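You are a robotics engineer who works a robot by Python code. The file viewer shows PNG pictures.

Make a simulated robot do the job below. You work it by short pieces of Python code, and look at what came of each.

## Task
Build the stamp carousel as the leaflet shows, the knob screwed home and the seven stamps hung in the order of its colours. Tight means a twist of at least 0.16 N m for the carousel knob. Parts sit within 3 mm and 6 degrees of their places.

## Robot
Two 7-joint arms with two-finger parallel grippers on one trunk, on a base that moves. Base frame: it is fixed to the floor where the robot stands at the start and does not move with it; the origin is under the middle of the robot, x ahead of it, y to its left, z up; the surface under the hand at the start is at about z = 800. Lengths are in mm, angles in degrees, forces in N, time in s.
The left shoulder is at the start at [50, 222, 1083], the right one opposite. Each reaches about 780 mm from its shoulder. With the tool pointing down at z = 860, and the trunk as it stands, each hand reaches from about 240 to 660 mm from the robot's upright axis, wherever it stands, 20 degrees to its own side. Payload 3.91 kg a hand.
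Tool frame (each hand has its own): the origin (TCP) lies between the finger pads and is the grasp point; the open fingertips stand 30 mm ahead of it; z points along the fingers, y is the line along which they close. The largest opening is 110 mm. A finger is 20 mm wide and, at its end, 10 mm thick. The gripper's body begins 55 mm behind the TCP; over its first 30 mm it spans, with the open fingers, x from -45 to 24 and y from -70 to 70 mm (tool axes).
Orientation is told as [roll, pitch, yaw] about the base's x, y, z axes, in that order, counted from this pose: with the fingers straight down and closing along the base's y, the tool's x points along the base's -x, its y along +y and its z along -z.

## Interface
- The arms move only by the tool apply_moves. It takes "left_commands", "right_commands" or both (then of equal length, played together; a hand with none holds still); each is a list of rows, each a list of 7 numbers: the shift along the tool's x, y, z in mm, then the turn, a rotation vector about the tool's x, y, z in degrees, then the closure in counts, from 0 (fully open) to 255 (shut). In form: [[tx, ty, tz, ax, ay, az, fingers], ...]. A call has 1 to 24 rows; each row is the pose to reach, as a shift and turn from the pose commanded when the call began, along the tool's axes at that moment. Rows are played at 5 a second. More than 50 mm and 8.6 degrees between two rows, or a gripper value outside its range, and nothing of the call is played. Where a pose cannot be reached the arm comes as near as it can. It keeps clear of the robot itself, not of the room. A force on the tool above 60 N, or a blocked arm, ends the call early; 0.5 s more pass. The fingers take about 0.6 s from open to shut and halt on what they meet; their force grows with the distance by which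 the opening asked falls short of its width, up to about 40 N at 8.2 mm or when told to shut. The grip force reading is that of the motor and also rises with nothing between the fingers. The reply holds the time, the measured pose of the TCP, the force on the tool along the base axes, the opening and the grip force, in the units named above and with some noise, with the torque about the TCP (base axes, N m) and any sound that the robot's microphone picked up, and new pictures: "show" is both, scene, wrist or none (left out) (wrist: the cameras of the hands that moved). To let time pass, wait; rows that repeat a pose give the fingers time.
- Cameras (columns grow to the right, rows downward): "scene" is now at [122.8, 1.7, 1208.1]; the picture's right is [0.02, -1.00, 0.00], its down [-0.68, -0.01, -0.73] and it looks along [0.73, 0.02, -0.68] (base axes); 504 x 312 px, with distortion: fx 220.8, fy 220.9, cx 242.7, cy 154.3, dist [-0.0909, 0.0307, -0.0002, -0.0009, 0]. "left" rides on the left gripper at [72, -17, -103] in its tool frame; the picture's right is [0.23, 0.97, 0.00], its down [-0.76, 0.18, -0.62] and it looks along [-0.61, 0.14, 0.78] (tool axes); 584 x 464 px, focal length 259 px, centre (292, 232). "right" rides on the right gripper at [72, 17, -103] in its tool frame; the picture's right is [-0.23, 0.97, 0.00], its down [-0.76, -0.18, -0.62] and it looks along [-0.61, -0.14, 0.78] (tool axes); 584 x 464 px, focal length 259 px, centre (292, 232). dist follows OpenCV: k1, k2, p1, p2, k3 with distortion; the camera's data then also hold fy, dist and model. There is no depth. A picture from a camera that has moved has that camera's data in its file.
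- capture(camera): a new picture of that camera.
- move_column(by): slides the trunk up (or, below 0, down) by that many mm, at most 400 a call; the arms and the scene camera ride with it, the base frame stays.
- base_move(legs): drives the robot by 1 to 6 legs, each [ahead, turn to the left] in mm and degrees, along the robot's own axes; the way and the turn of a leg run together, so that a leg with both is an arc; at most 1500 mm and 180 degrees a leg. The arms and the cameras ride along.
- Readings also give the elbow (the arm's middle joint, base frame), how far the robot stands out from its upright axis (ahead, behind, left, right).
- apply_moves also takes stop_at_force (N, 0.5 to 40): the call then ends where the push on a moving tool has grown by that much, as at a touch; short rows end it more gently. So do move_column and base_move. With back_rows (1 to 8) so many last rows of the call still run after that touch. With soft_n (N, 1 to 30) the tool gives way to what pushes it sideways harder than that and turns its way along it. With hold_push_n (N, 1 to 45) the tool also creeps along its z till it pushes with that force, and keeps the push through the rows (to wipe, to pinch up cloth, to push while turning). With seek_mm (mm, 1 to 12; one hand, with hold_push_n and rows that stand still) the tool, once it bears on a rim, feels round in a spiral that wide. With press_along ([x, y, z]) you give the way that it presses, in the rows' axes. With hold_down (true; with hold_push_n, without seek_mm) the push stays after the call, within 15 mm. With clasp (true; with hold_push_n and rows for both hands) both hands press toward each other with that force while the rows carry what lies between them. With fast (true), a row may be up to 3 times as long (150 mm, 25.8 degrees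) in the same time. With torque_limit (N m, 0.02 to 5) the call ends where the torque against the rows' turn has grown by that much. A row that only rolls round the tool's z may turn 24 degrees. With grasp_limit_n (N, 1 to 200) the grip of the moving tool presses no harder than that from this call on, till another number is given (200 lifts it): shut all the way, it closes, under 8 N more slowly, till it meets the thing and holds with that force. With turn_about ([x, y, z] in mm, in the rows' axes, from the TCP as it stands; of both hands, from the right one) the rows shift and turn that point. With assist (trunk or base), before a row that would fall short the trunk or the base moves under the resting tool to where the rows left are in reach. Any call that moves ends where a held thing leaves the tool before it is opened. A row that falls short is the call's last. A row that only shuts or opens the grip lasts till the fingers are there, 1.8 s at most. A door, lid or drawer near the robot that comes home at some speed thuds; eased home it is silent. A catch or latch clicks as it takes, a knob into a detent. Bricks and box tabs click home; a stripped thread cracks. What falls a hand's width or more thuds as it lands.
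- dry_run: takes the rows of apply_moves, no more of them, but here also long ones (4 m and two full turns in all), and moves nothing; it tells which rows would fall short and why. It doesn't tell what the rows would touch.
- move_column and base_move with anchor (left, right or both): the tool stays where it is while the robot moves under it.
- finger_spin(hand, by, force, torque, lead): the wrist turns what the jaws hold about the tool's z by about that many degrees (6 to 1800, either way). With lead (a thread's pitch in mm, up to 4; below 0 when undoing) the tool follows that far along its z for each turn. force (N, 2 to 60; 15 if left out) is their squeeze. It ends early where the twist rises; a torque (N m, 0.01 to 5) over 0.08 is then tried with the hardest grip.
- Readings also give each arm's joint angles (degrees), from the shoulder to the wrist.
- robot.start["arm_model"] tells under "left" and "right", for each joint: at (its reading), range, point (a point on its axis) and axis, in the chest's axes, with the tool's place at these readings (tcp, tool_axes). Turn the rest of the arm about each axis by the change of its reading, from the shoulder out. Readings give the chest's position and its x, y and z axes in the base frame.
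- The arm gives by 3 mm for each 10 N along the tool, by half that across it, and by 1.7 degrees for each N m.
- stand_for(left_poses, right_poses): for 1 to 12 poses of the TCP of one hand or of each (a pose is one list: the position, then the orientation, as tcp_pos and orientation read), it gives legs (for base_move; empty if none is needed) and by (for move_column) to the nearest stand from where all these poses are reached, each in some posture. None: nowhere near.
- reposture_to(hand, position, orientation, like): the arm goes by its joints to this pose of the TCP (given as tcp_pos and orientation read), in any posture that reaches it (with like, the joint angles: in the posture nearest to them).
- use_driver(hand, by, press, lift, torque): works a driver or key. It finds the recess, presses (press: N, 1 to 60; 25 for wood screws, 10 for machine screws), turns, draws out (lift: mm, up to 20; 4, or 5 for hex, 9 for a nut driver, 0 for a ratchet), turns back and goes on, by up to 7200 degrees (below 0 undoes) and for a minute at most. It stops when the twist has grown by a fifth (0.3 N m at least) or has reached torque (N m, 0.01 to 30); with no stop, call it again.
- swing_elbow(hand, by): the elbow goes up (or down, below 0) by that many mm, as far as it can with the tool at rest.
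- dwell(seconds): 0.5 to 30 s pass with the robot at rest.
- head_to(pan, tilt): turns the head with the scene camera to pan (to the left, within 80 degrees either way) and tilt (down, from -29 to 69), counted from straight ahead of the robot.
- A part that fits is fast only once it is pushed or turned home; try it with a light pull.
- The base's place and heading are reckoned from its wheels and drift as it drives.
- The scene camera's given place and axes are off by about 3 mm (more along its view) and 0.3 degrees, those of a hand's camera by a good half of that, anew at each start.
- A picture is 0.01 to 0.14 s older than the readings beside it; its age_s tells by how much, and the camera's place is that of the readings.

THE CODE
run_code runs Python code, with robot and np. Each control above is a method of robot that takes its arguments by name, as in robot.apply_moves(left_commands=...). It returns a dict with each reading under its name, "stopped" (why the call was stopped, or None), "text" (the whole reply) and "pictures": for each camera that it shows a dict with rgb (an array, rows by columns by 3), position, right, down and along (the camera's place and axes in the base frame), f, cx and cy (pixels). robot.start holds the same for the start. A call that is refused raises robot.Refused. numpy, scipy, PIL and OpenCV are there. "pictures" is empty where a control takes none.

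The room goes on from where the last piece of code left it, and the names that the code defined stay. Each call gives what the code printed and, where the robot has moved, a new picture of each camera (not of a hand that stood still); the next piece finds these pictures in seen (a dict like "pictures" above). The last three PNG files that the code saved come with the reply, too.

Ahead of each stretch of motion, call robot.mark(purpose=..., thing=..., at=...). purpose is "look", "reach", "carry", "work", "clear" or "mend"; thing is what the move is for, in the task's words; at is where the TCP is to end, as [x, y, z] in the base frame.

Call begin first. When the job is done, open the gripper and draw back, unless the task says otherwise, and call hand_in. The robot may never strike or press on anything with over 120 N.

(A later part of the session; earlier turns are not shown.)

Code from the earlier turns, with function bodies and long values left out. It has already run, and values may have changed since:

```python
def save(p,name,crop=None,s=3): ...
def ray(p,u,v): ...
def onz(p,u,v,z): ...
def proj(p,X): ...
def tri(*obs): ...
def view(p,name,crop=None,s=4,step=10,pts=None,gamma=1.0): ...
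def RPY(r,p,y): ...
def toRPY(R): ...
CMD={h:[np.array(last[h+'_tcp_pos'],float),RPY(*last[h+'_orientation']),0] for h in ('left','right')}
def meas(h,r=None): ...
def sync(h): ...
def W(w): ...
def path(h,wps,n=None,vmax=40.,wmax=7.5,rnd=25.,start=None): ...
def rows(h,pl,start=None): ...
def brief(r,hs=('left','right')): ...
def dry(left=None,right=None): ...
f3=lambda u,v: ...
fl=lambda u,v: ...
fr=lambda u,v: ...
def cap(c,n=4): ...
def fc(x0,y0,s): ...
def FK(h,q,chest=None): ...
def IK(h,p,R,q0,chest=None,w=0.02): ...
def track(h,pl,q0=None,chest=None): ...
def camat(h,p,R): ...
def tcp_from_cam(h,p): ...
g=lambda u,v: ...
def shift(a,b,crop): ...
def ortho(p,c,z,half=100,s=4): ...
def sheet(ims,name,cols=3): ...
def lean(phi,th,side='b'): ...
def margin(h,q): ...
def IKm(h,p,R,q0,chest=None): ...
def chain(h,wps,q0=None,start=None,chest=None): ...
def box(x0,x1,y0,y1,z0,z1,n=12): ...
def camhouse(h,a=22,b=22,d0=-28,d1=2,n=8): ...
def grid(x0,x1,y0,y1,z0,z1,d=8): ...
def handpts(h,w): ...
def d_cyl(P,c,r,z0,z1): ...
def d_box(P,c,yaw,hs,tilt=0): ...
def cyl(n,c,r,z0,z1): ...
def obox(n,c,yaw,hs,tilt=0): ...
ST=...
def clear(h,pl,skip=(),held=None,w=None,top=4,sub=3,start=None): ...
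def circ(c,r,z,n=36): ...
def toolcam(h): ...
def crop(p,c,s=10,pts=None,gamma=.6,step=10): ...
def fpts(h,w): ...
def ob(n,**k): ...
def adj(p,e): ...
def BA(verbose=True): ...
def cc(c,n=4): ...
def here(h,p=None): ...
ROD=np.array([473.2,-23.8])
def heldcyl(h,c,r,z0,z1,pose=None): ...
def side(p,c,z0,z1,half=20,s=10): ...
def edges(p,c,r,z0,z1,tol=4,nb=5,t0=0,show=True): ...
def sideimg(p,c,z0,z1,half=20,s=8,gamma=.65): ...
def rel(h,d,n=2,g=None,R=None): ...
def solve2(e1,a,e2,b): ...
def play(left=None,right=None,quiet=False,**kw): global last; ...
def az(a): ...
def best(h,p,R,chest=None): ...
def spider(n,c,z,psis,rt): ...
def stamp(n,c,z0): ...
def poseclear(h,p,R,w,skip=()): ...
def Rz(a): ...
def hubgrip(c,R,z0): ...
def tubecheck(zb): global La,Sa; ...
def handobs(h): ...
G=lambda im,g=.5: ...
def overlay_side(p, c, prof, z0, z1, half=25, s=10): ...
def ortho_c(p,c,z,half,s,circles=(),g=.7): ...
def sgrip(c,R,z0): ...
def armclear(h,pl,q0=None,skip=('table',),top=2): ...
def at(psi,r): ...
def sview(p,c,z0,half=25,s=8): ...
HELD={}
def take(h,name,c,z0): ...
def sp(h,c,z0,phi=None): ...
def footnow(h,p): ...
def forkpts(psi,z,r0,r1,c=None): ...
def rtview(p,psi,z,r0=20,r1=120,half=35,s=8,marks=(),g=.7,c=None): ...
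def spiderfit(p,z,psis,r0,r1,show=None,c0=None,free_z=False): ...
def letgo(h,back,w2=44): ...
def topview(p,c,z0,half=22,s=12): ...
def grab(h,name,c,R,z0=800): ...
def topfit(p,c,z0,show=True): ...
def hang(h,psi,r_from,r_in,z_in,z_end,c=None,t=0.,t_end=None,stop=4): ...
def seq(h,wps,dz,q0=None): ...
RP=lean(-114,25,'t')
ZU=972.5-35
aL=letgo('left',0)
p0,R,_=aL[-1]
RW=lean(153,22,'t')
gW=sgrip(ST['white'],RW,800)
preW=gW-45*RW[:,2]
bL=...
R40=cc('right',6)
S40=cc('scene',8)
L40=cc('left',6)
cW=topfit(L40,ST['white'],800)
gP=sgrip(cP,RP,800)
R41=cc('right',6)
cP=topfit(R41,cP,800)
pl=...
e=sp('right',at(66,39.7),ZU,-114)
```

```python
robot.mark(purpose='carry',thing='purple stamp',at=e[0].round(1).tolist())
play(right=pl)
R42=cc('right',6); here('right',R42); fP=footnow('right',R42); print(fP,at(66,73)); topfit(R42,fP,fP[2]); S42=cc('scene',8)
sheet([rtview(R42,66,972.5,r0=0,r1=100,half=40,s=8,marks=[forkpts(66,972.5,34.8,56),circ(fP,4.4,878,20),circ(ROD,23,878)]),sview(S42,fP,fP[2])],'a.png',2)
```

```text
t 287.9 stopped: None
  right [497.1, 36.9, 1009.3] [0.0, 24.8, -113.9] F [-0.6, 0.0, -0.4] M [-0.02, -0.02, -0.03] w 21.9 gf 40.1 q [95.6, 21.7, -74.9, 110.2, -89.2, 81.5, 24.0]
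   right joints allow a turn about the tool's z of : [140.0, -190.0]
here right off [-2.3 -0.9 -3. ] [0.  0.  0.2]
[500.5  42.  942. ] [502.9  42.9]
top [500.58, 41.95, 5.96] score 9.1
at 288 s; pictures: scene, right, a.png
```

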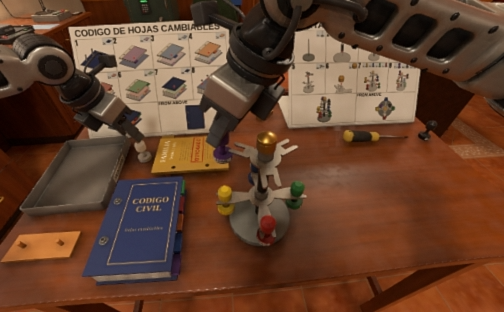

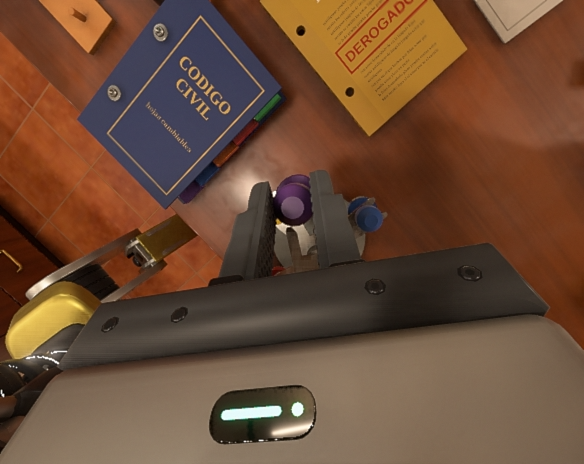

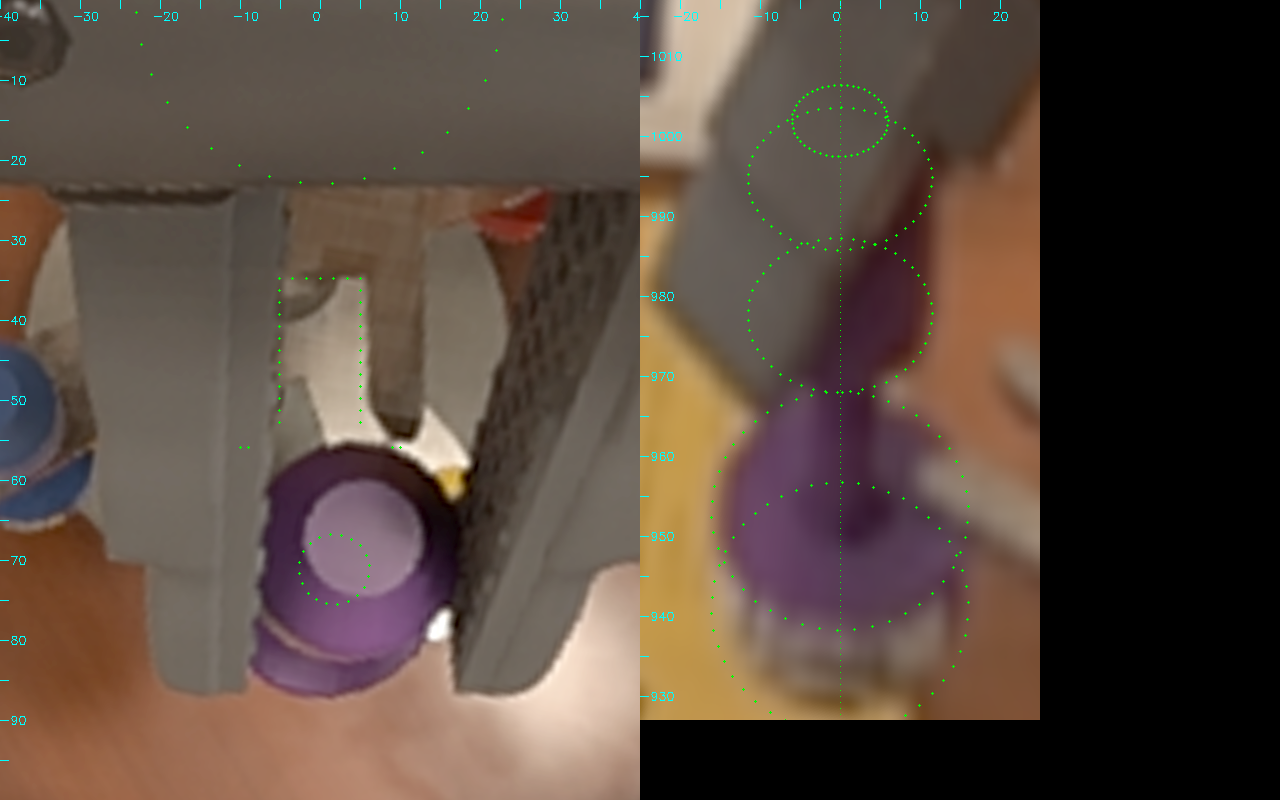

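```python
r=hang('right',66,71.2,39.4,944.3,937.0,t=.8,t_end=.6)
R43=cc('right',6); here('right',R43); fP=footnow('right',R43); print(fP,at(66,39.4)); S43=cc('scene',8); x=spiderfit(S43,972.5,[186,306],34.8,56)
sheet([rtview(R43,66,972.5,r0=-20,r1=80,half=40,s=8,marks=[forkpts(66,972.5,34.8,56),circ(fP,4.4,878,20),circ(ROD,23,878)]),sview(S43,fP,fP[2])],'a.png',2)
```

```text
t 290.2 stopped: None
  right [487.4, 9.0, 1006.3] [0.0, 25.0, -113.7] F [0.1, -0.4, -0.7] M [-0.02, -0.04, -0.01] w 21.9 gf 40.1 q [94.5, 27.6, -73.8, 116.1, -88.3, 81.8, 24.0]
   right joints allow a turn about the tool's z of : [150.0, -190.0]
here right off [1.1 1.4 0.1] [-0.  -0.1  0.1]
[489.9  13.8 937.1] [489.2  12.2]
spider shift [0.11, -1.26] turn 0.14 score 68.2
at 290 s; pictures: scene, right, a.png
```

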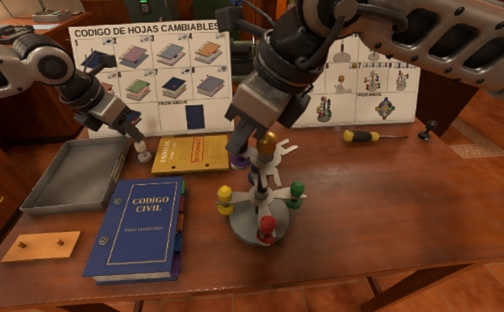

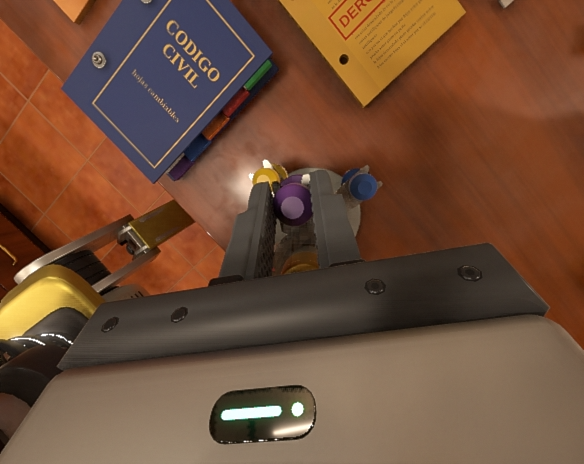

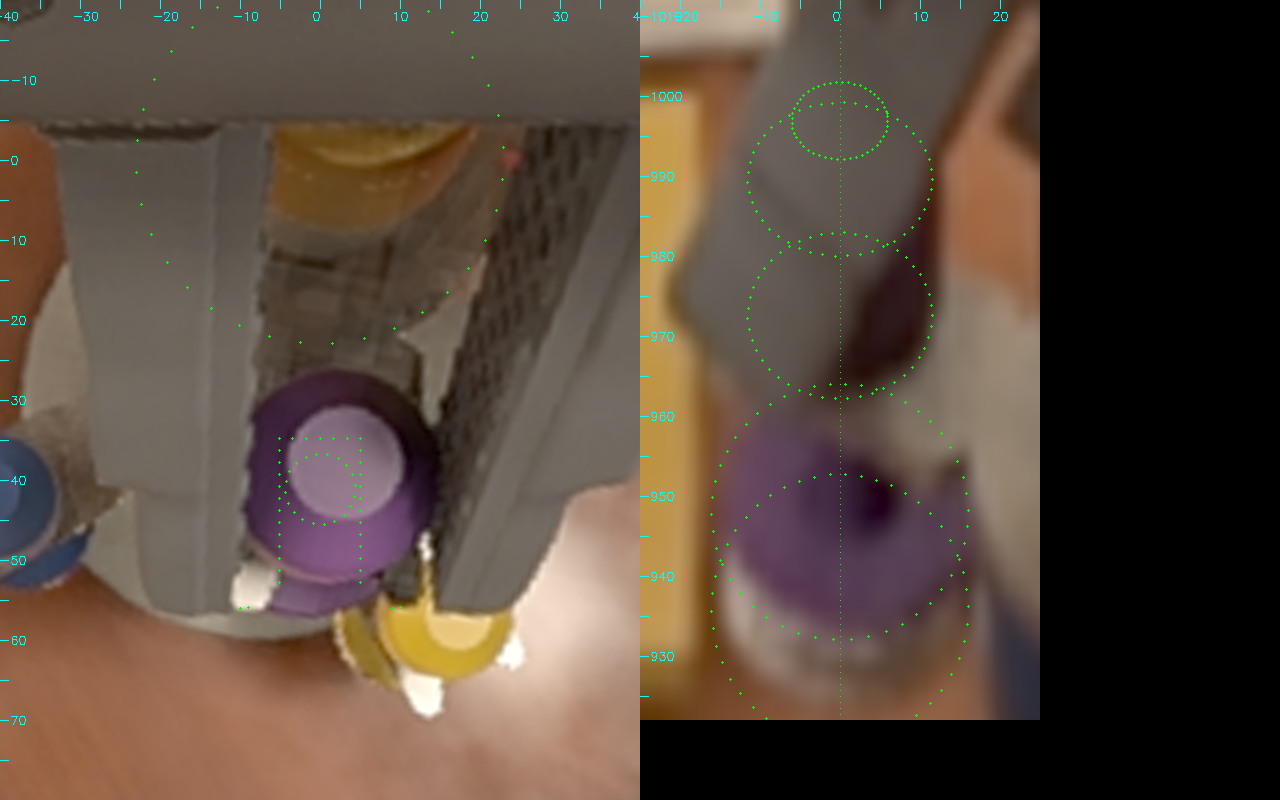

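```python
stamp('purple',at(66,39.7),ZU); ST['black']=[742,-526]; stamp('black',ST['black'],800)
p0,R,_=CMD['right']; p1=p0-.9*az(66)+[0,0,-.7]
aR=[(p1,R,255),(p1,R,W(28)),(p1+[0,0,2],R,W(34))]
for ph,th,ph2 in [(-190,35,-234),(-190,35,-80),(-170,38,-80)]:
    RB1=lean(ph,th,'t'); RB2=lean(ph2,th,'t'); gK=sgrip(ST['black'],RB1,800); preK=gK-50*RB1[:,2]
    bR=path('right',[(p1+[3,4,55],R,W(38)),([590,-230,1030],lean(-150,28,'t'),W(46)),(preK-35*RB1[:,2],RB1),(preK,)],start=list(aR[-1]),vmax=44,rnd=20)
    print(ph,th,ph2); clear('right',bR,start=aR[-1],top=4); clear('right',[(gK,RB1,W(38))],start=bR[-1])
    e=sgrip(at(306,73),RB2,ZU+7); i=sgrip(at(306,39.7),RB2,ZU)
    print(poseclear('right',i,RB2,34,skip=['upplate','uparm2']))
    full=bR[1::2]+[(gK,RB1,0),(gK+[-30,20,100],RB1,0),(np.array([600,-260,1015.]),lean((ph+ph2)/2,th,'t'),0),(e,RB2,0),(i,RB2,0),(i+[0,0,50],RB2,0)]
    dry(right=full); print(chain('right',[(gK,RB1),(e,RB2),(i,RB2)]))
```

```text
-190 35 -234
clear right 17 [(('finger', 'purple'), (5.9, 0)), (('finger', 'knob'), (6.3, 3)), (('finger', 'uparm0'), (8.8, 0)), (('finger', 'upplate'), (21.5, 0))]
clear right 1 [(('finger', 'black'), (7.5, 0)), (('finger', 'table'), (38.5, 0)), (('finger', 'driver'), (41.8, 0)), (('body', 'driver'), (54.3, 0))]
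[(6.2, 'finger', 'knob'), (19.4, 'finger', 'uphub')]
every row is in reach
[(array([  77.,   57.,  -77.,   53., -101.,   53.,    6.]), np.float64(0.0), 24), (array([115.,  14., -96., 108., -87., 111., 142.]), np.float64(0.0), 0), (array([ 123.,    7., -104.,  107.,  -79.,  103.,  146.]), np.float64(0.0), 9)]
-190 35 -80
clear right 17 [(('finger', 'purple'), (5.9, 0)), (('finger', 'knob'), (6.3, 3)), (('finger', 'uparm0'), (8.8, 0)), (('finger', 'upplate'), (21.5, 0))]
clear right 1 [(('finger', 'black'), (7.5, 0)), (('finger', 'table'), (38.5, 0)), (('finger', 'driver'), (41.8, 0)), (('body', 'driver'), (54.3, 0))]
[(5.9, 'finger', 'knob'), (7.3, 'finger', 'uphub')]
every row is in reach
[(array([  77.,   57.,  -77.,   53., -101.,   53.,    6.]), np.float64(0.0), 24), (array([ 87.,  46., -68., 106., -65.,  82., -37.]), np.float64(0.0), 33), (array([ 87.,  44., -69., 111., -67.,  78., -32.]), np.float64(0.0), 33)]
-170 38 -80
clear right 18 [(('finger', 'purple'), (5.9, 0)), (('finger', 'knob'), (6.5, 3)), (('finger', 'uparm0'), (8.6, 0)), (('finger', 'upplate'), (21.4, 0))]
clear right 1 [(('finger', 'black'), (7.5, 0)), (('finger', 'table'), (38.5, 0)), (('finger', 'driver'), (38.9, 0)), (('body', 'driver'), (59.8, 0))]
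[(6.2, 'finger', 'knob'), (7.9, 'finger', 'uphub')]
every row is in reach
[(array([ 74.,  56., -71.,  44., -82.,  54., -30.]), np.float64(0.0), 25), (array([ 85.,  48., -67., 107., -63.,  80., -39.]), np.float64(0.0), 35), (array([ 85.,  45., -68., 111., -66.,  77., -33.]), np.float64(0.0), 33)]
at 290 s; pictures: scene
```

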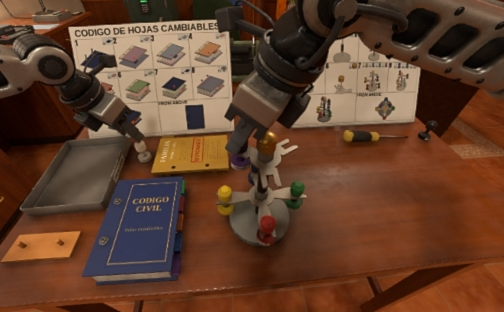

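```python
RB1=lean(-180,35,'t'); gK=sgrip(ST['black'],RB1,800); preK=gK-52*RB1[:,2]
bR=path('right',[(p1+[3,5,72],R,W(38)),([590,-230,1050],lean(-145,28,'t'),W(48)),(preK-35*RB1[:,2],RB1),(preK,)],start=list(aR[-1]),vmax=42,rnd=18)
clear('right',bR,start=aR[-1],top=4); d=dry(right=aR+bR); assert 'every row' in d['text']
play(right=aR,quiet=True)
robot.mark(purpose='reach',thing='black stamp',at=gK.round(1).tolist())
play(right=bR)
R44=cc('right',8); here('right',R44); S44=cc('scene',8); spiderfit(S44,972.5,[186,306],34.8,56)
sheet([ortho_c(R44,ST['black'],860,30,10,[(*ST['black'],5.9)],g=.5),sview(S44,at(66,39.7),ZU)],'a.png',2)
```

```text
clear right 19 [(('finger', 'purple'), (5.7, 0)), (('finger', 'uparm0'), (8.4, 0)), (('finger', 'knob'), (13.9, 0)), (('finger', 'upplate'), (21.2, 0))]
every row is in reach
t 295.6 stopped: None
  right [700.3, -528.7, 914.6] [0.2, 35.1, 179.7] F [-0.4, -0.5, 0.9] M [0.01, 0.02, -0.01] w 47.7 gf 0.0 q [76.6, 65.2, -70.1, 61.8, -95.7, 59.1, -5.1]
   right joints allow a turn about the tool's z of : [170.0, -160.0]
here right off [-0.5 -2.8  2.9] [ 0.1 -0.3 -0.2]
spider shift [0.48, -1.3] turn -0.11 score 68.1
at 296 s; pictures: scene, right, a.png
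```

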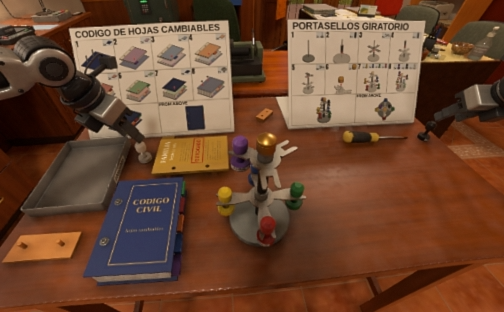

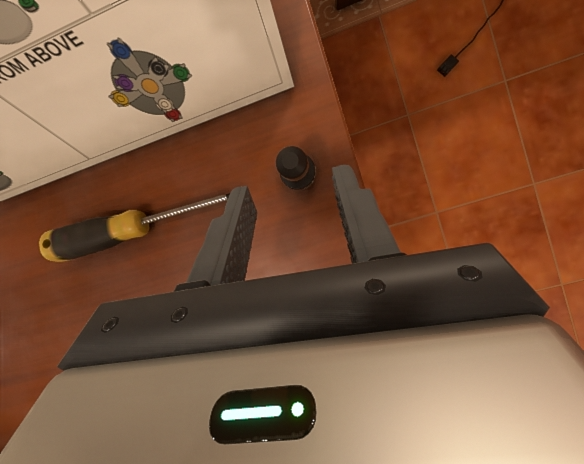

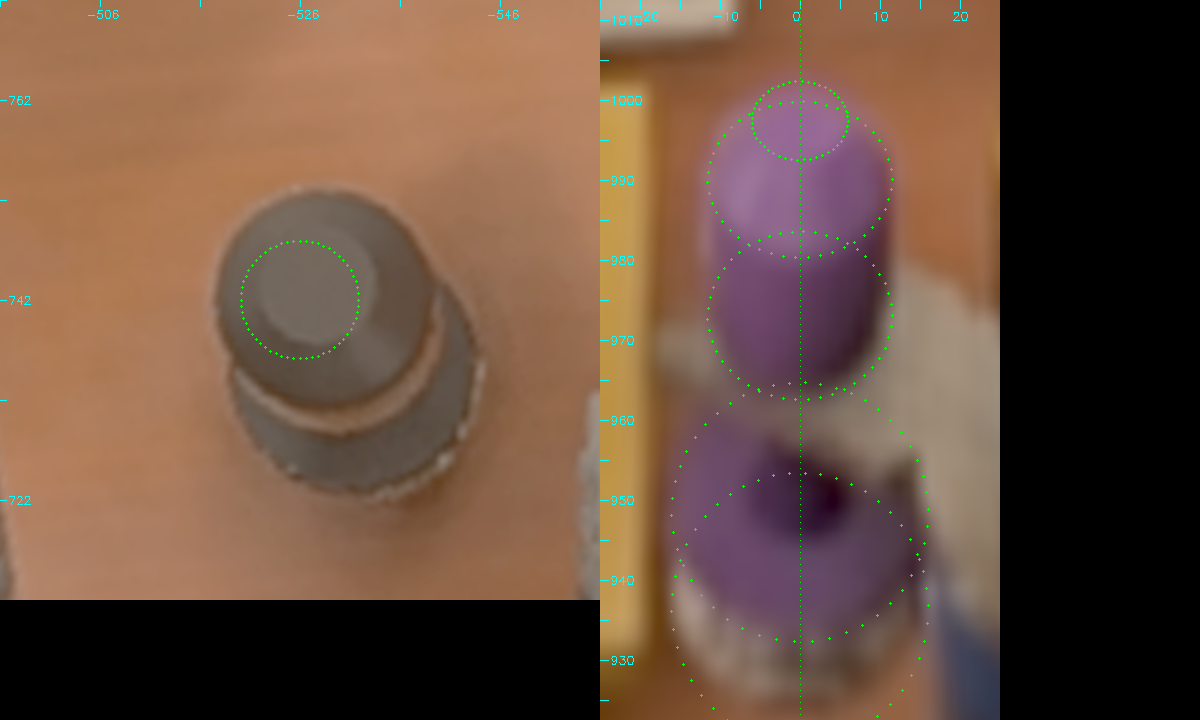

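```python
cK=topfit(R44,[743.6,-527.9],800)
if np.linalg.norm(cK-[743.6,-527.9])>1.5: cK=np.array([743.6,-527.9])
R45=grab('right','black',cK,RB1); c2=topfit(R45,cK,800); assert np.linalg.norm(c2-cK)<3.5
take('right','black',c2,800); HELD['right']['phi']=(HELD['right']['phi']%360)-360; print(HELD['right']['phi'])
pl=path('right',[sp('right',c2+[-10,6],865),sp('right',(625,-290),950,-125),sp('right',at(306,120),948,-66),sp('right',at(306,82),ZU+7.5,-62),sp('right',at(306,73),ZU+7.5,-62)],vmax=42,rnd=18)
clear('right',pl,held=HELD['right']['pts'],w=22,skip=[('held','table')],top=5)
e=sp('right',at(306,39.7),ZU,-62); print(poseclear('right',*e,35,skip=['upplate','uparm2'])); d=dry(right=pl+[e+(255,)]); assert 'every row' in d['text']
robot.mark(purpose='carry',thing='black stamp',at=e[0].round(1).tolist())
play(right=pl)
R46=cc('right',8); here('right',R46); fK=footnow('right',R46); print(fK,at(306,73)); topfit(R46,fK,fK[2]); S46=cc('scene',8)
sheet([rtview(R46,306,972.5,r0=0,r1=100,half=40,s=8,marks=[forkpts(306,972.5,34.8,56),circ(fK,4.4,878,20),circ(ROD,23,878)]),sview(S46,fK,fK[2])],'a.png',2)
```

```text
top [743.47, -527.78, 5.87] score 3.5
t 297.6 stopped: None
  right [731.9, -527.9, 867.6] [0.0, 34.9, 179.8] F [0.1, -0.1, -0.4] M [-0.02, 0.02, -0.02] w 22.0 gf 40.3 q [75.3, 56.5, -73.1, 47.8, -92.3, 53.4, -11.8]
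   left_mean force : [0.27, 0.13, 0.01]
   right_mean force : [-0.29, -0.13, 0.17]
   right joints allow a turn about the tool's z of : [180.0, -160.0]
here right off [-0.1  0.9 -0.7] [ 0.1 -0.2 -0.2]
top [744.09, -527.09, 5.86] score 4.0
-180.12648104328522
clear right 20 [(('held', 'uparm2'), (10.2, 19)), (('finger', 'uparm2'), (17.4, 19)), (('held', 'upplate'), (35.8, 19)), (('finger', 'upplate'), (39.6, 19)), (('finger', 'table'), (42.2, 0))]
[(12.8, 'finger', 'knob'), (14.4, 'finger', 'uphub')]
every row is in reach
t 302.1 stopped: None
  right [516.2, -93.4, 1012.7] [-0.4, 35.0, -62.4] F [0.3, 0.9, -0.4] M [-0.01, 0.01, -0.02] w 22.0 gf 40.1 q [85.6, 40.9, -66.8, 98.4, -60.2, 91.9, -54.9]
   right joints allow a turn about the tool's z of : [270.0, -120.0]
here right off [-4.6 -0.1 -0. ] [-0.4  0.4  0. ]
[511.  -83.5 945. ] [516.1 -82.9]
top [511.4, -82.98, 5.98] score 10.2
at 302 s; pictures: scene, right, a.png
```

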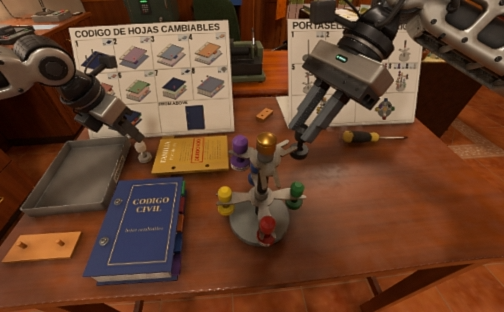

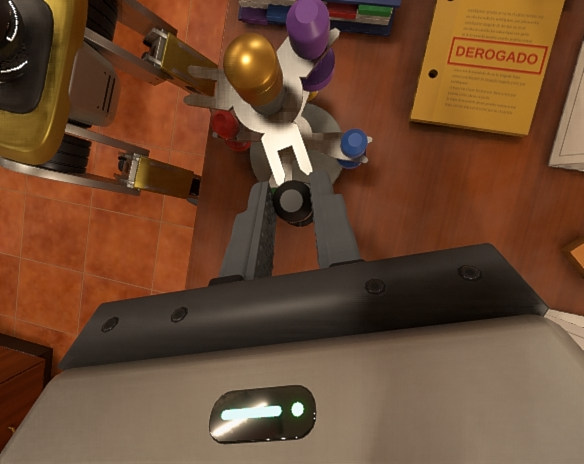

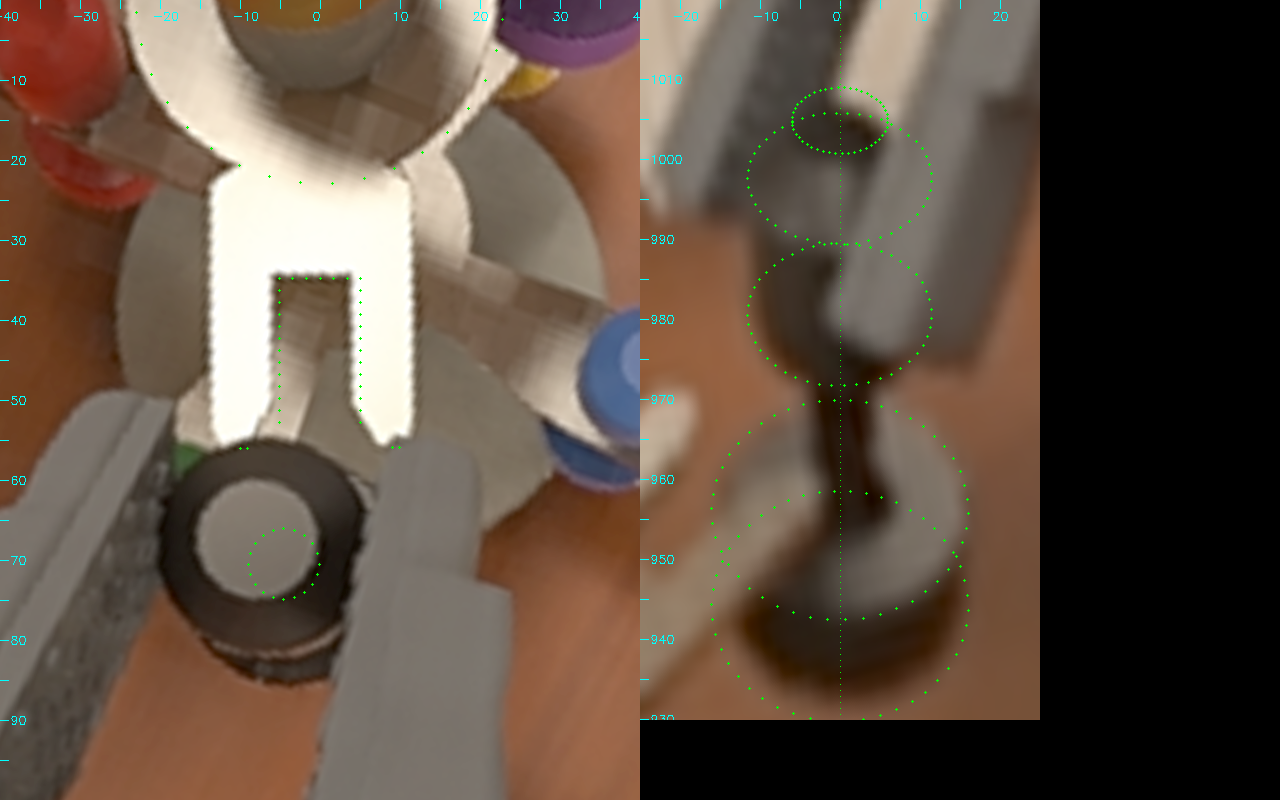

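```python
r=hang('right',306,70.5,39.3,944.5,937.0,t=-.9,t_end=-.9)
R47=cc('right',8); here('right',R47); fK=footnow('right',R47); print(fK); S47=cc('scene',8); x=spiderfit(S47,972.5,[186],34.8,56)
sheet([rtview(R47,306,972.5,r0=-20,r1=80,half=40,s=8,marks=[forkpts(306,972.5,34.8,56),circ(fK,4.4,878,20),circ(ROD,23,878)]),sview(S47,fK,fK[2])],'a.png',2)
```

```text
t 304.5 stopped: None
  right [501.5, -66.4, 1004.9] [-0.4, 35.0, -62.4] F [0.0, 0.2, 1.5] M [0.02, 0.02, 0.0] w 22.0 gf 40.1 q [85.0, 38.6, -67.5, 102.0, -61.6, 88.4, -50.4]
   right joints allow a turn about the tool's z of : [270.0, -130.0]
here right off [ 0.8 -0.5  0.6] [ 0.1 -0.1 -0. ]
[496.5 -56.5 937.6]
spider shift [-8.25, 1.86] turn -3.24 score 33.4
at 305 s; pictures: scene, right, a.png
```

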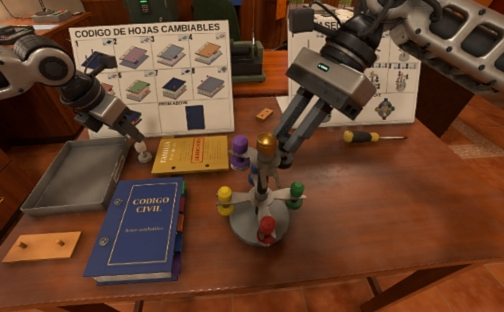

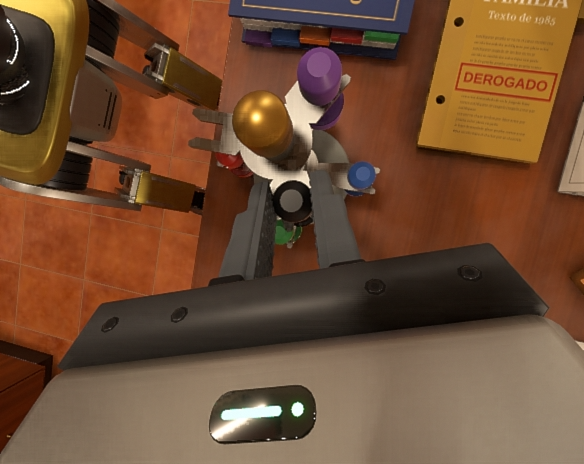

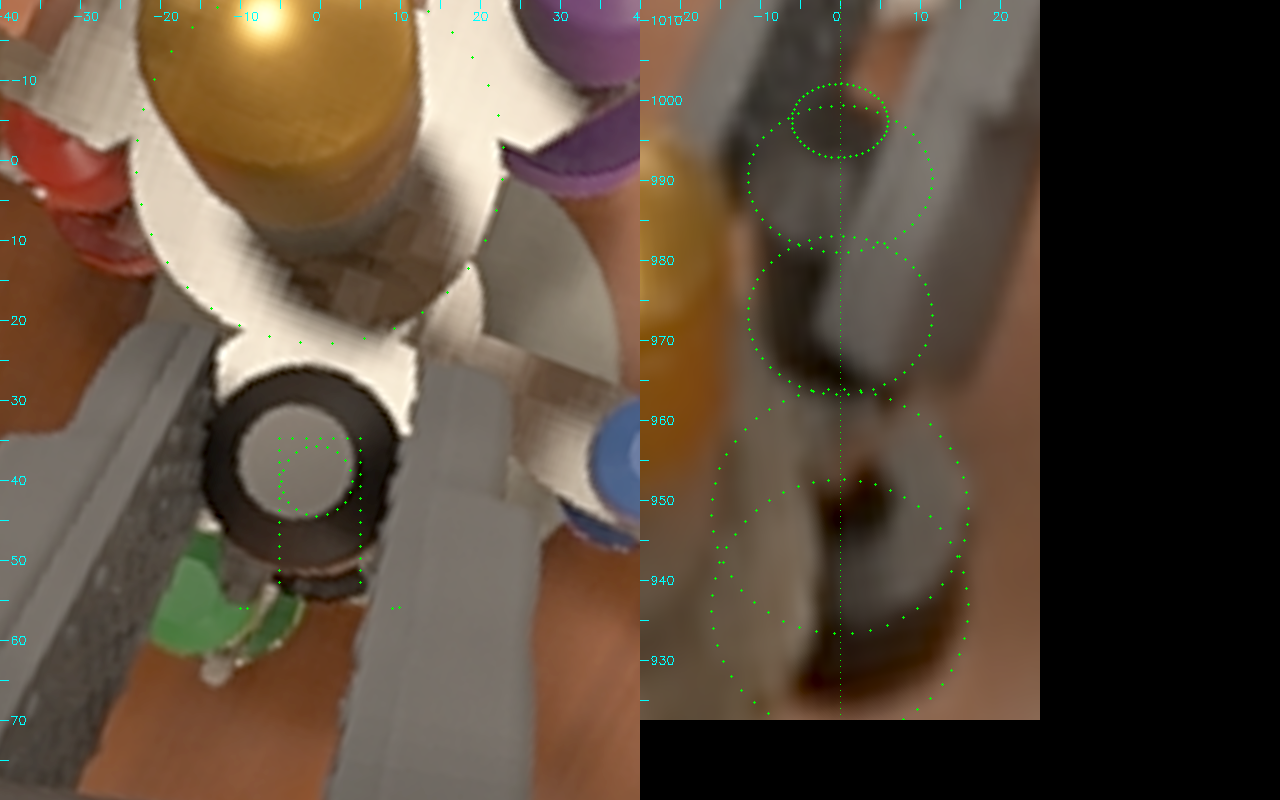

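```python
stamp('black',at(306,39.9),ZU)
a=letgo('right',0); p0,R,_=a[-1]
b=path('right',[(p0-40*R[:,2],R,W(42)),(p0-100*R[:,2]+[15,-60,-10],R,W(90))],start=list(a[-1]),vmax=38)
clear('right',b,start=a[-1]); d=dry(right=a+b); assert 'every row' in d['text']
robot.mark(purpose='clear',thing='black stamp',at=b[-1][0].round(1).tolist())
play(right=a+b); handobs('right')
L48=cc('left',8); here('left',L48); cW=topfit(L48,ST['white'],800)
if np.linalg.norm(cW-ST['white'])>1.5: cW=np.array(ST['white'])
robot.mark(purpose='reach',thing='white stamp',at=sgrip(cW,RW,800).round(1).tolist())
L49=grab('left','white',cW,RW); c2=topfit(L49,cW,800)
sheet([ortho_c(L49,c2,860,22,12,[(*c2,5.9)],g=1.2)],'a.png',1)
```

```text
clear right 6 [(('finger', 'black'), (6.8, 0)), (('finger', 'uparm2'), (8.3, 0)), (('finger', 'knob'), (16.0, 0)), (('finger', 'uphub'), (18.0, 0))]
every row is in reach
t 306.8 stopped: None
  right [543.8, -177.8, 1079.3] [-0.6, 34.9, -62.5] F [0.7, 0.2, 0.1] M [0.01, 0.0, -0.01] w 90.2 gf 0.1 q [93.2, 45.0, -63.6, 84.4, -54.6, 107.3, -63.4]
   right joints allow a turn about the tool's z of : [270.0, -110.0]
here left off [ 0.1  0.9 -1. ] [ 0.1 -0.1 -0.1]
top [633.5, 262.08, 5.72] score 4.4
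t 308.8 stopped: None
  left [633.6, 268.0, 870.4] [0.0, 22.0, 152.8] F [-0.2, 0.7, -0.6] M [-0.01, -0.01, 0.0] w 22.4 gf 40.1 q [94.0, 58.9, -100.6, 98.6, 85.8, -61.1, -166.2]
   left_mean force : [-0.03, -0.07, -0.22]
   right_mean force : [0.05, 0.22, 0.19]
   left joints allow a turn about the tool's z of : [0.0, -340.0]
here left off [ 0.6 -0.5  1.1] [-0.   0.1 -0.1]
top [630.71, 267.18, 5.69] score 5.0
at 309 s; pictures: scene, right, left, a.png
```

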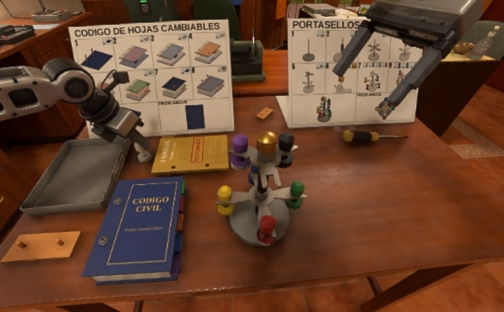

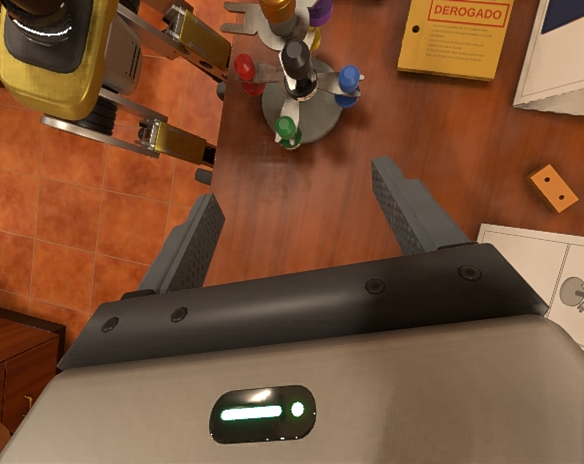

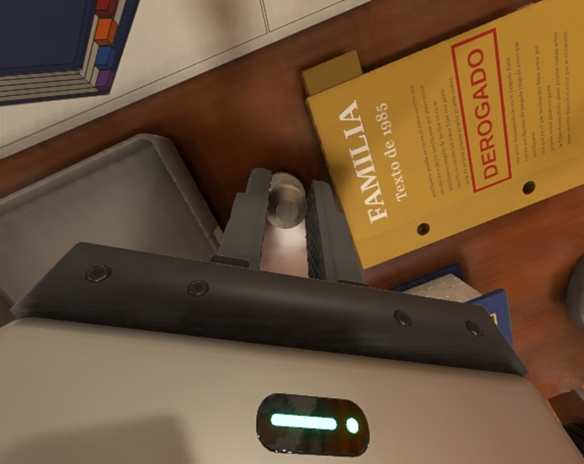

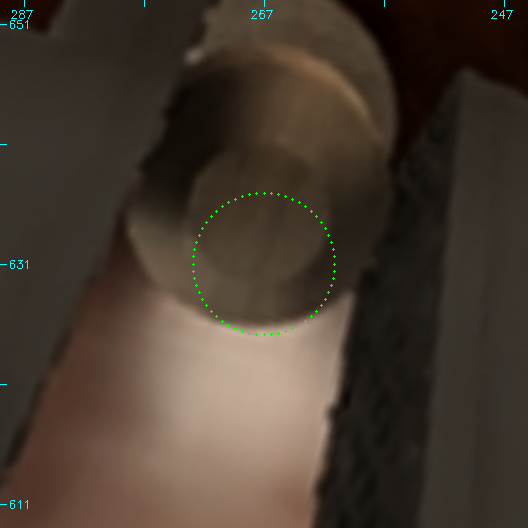

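```python
c2=np.array([635.0,267.6]); take('left','white',c2,800); print(HELD['left']['phi'])
pl=path('left',[sp('left',c2+[-6,-4],885),sp('left',(480,115),950,153),sp('left',at(150,100),947,168),sp('left',at(182,82),ZU+7.5,186),sp('left',at(186,73),ZU+7.5,186)],vmax=38,rnd=16)
clear('left',pl,held=HELD['left']['pts'],w=22,skip=[('held','table')],top=5)
e=sp('left',at(186,39.7),ZU,186); print(poseclear('left',*e,35,skip=['upplate','uparm1'])); d=dry(left=pl+[e+(255,)]); assert 'every row' in d['text']
robot.mark(purpose='carry',thing='white stamp',at=e[0].round(1).tolist())
play(left=pl)
L50=cc('left',8); here('left',L50); fW=footnow('left',L50); print(fW,at(186,73)); R50=cc('right',8)
sheet([rtview(L50,186,972.5,r0=0,r1=100,half=40,s=8,marks=[forkpts(186,972.5,34.8,56),circ(fW,4.4,878,20),circ(ROD,23,878)]),ortho_c(L50,fW,fW[2]+60,22,12,[(*fW[:2],5.9)],g=1)],'a.png',2)
```

```text
152.71889575481396
clear left 16 [(('held', 'uparm1'), (10.1, 15)), (('finger', 'uparm1'), (17.4, 15)), (('finger', 'tray'), (20.2, 0)), (('held', 'tray'), (20.9, 0)), (('held', 'booklet'), (30.7, 1))]
[(13.9, 'finger', 'knob'), (14.9, 'finger', 'uphub')]
every row is in reach
t 312.5 stopped: None
  left [397.5, -31.5, 1016.0] [-0.2, 21.8, -173.8] F [0.6, -1.1, -0.7] M [-0.02, 0.04, 0.0] w 22.4 gf 39.5 q [126.9, 5.6, -90.9, 119.8, 104.4, -85.3, -61.0]
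   left joints allow a turn about the tool's z of : [110.0, -190.0]
here left off [-0.3  1.4 -0.2] [0.2 0.1 0.3]
[400.2 -29.9 944.8] [400.6 -31.4]
at 312 s; pictures: scene, left, a.png
```

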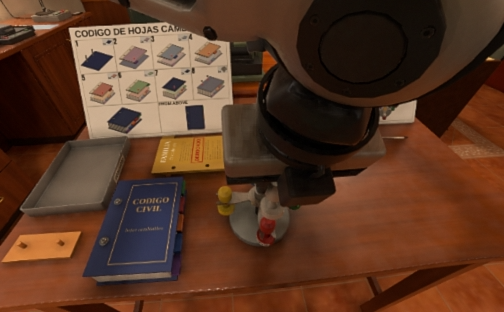

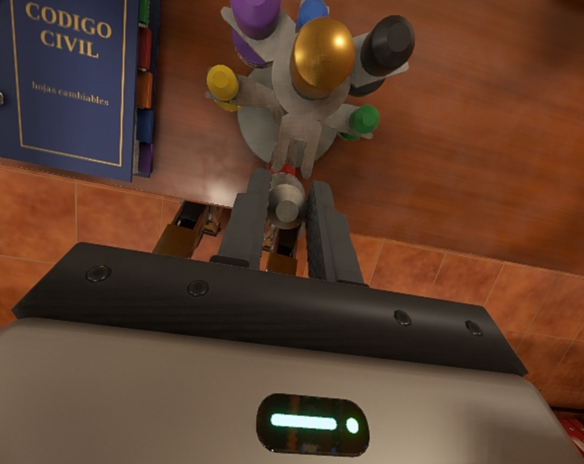

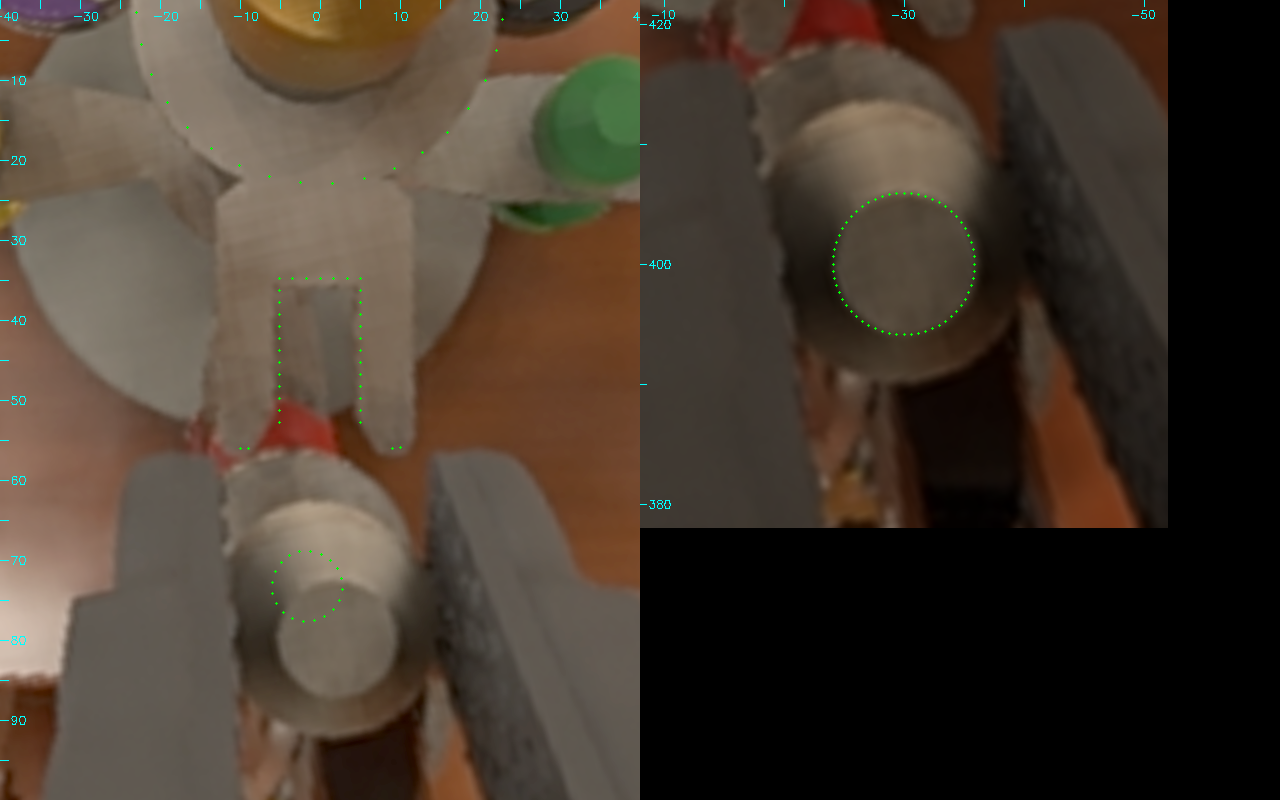

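```python
r=hang('left',186,73.2,40.4,944.5,936.8,t=-.6,t_end=-.6)
L51=cc('left',8); here('left',L51); fW=footnow('left',L51); print(fW); R51=cc('right',8)
sheet([rtview(L51,186,972.5,r0=-20,r1=80,half=40,s=8,marks=[forkpts(186,972.5,34.8,56),circ(fW,4.4,878,20),circ(ROD,23,878)]),sview(R51,fW,fW[2])],'a.png',2)
```

```text
t 314.8 stopped: None
  left [431.0, -29.4, 1008.1] [-0.2, 21.8, -173.9] F [-0.3, -0.6, 0.8] M [-0.02, 0.01, 0.04] w 22.4 gf 39.9 q [124.0, 7.5, -93.8, 116.7, 100.6, -84.9, -66.3]
   left joints allow a turn about the tool's z of : [100.0, -250.0]
here left off [ 2.1 -1.3  1.8] [-0.   0.1 -0.2]
[434.9 -28.8 938.6]
at 315 s; pictures: scene, left, a.png
```

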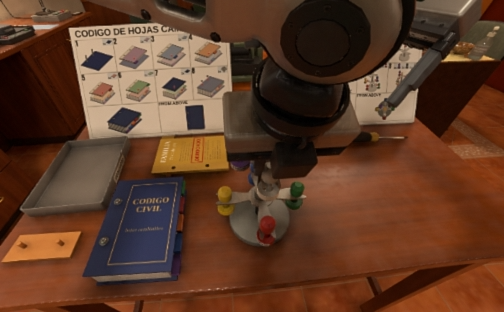

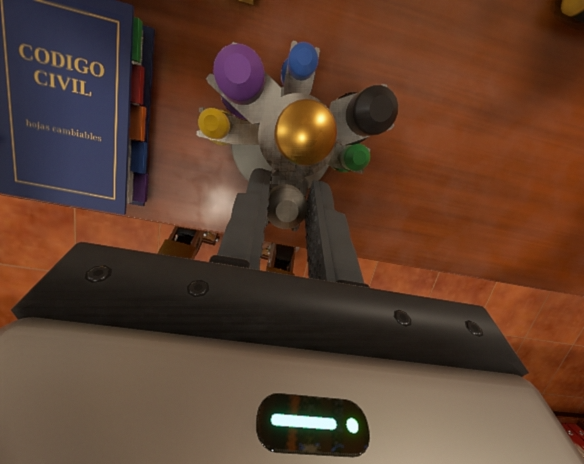

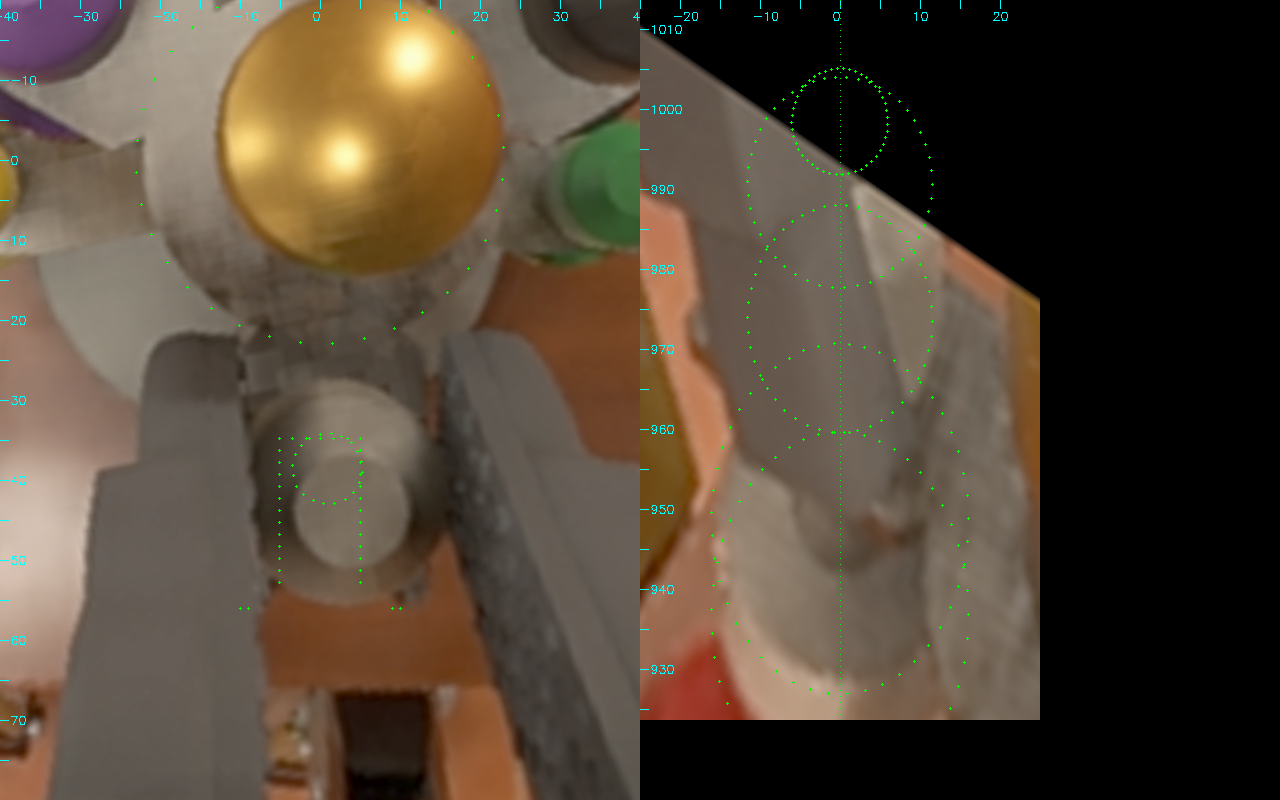

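```python
stamp('white',at(186,39.7),ZU)
a=letgo('left',0); p0,R,_=a[-1]
b=path('left',[(p0+[-14,0,62],R,W(42)),([450,125,1090],lean(186,8,'t'),0)],start=list(a[-1]),vmax=38,rnd=18)
clear('left',b,start=a[-1],top=5); d=dry(left=a+b); assert 'every row' in d['text']
robot.mark(purpose='clear',thing='white stamp',at=b[-1][0].round(1).tolist())
play(left=a+b)
L52=cc('left',10);R52=cc('right',10);S52=cc('scene',10)
view(S52,'a.png',crop=(195,115,335,260),s=7,gamma=.75)
sheet([ortho_c(L51,ROD,997.5,95,4,[(*at(a,39.7),5.9) for a in(66,186,306)]),ortho_c(L51,ROD,903,95,4,[(*at(a,63.5),5.9) for a in(6,96,186,276)])],'b.png',2)
sheet([ortho_c(L52,ROD,997.5,95,4,[(*at(a,39.7),5.9) for a in(66,186,306)]),ortho_c(L52,ROD,903,95,4,[(*at(a,63.5),5.9) for a in(6,96,186,276)]),ortho_c(S52,ROD,997.5,95,4,[(*at(a,39.7),5.9) for a in(66,186,306)]),ortho_c(R52,ROD,903,95,4,[(*at(a,63.5),5.9) for a in(6,96,186,276)])],'c.png',2)
```

```text
clear left 8 [(('finger', 'white'), (5.7, 0)), (('finger', 'uparm1'), (12.0, 0)), (('finger', 'knob'), (13.2, 0)), (('finger', 'uphub'), (15.2, 0)), (('finger', 'upplate'), (18.5, 0))]
every row is in reach
t 317.5 stopped: None
  left [445.8, 123.2, 1087.7] [0.3, 7.9, -174.2] F [-0.3, -0.1, -0.8] M [0.01, -0.04, 0.01] w 109.7 gf 0.2 q [123.5, 40.0, -84.8, 117.7, 117.5, -99.9, -93.4]
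   left joints allow a turn about the tool's z of : [80.0, -290.0]
at 318 s; pictures: scene, left, a.png, b.png, c.png
```

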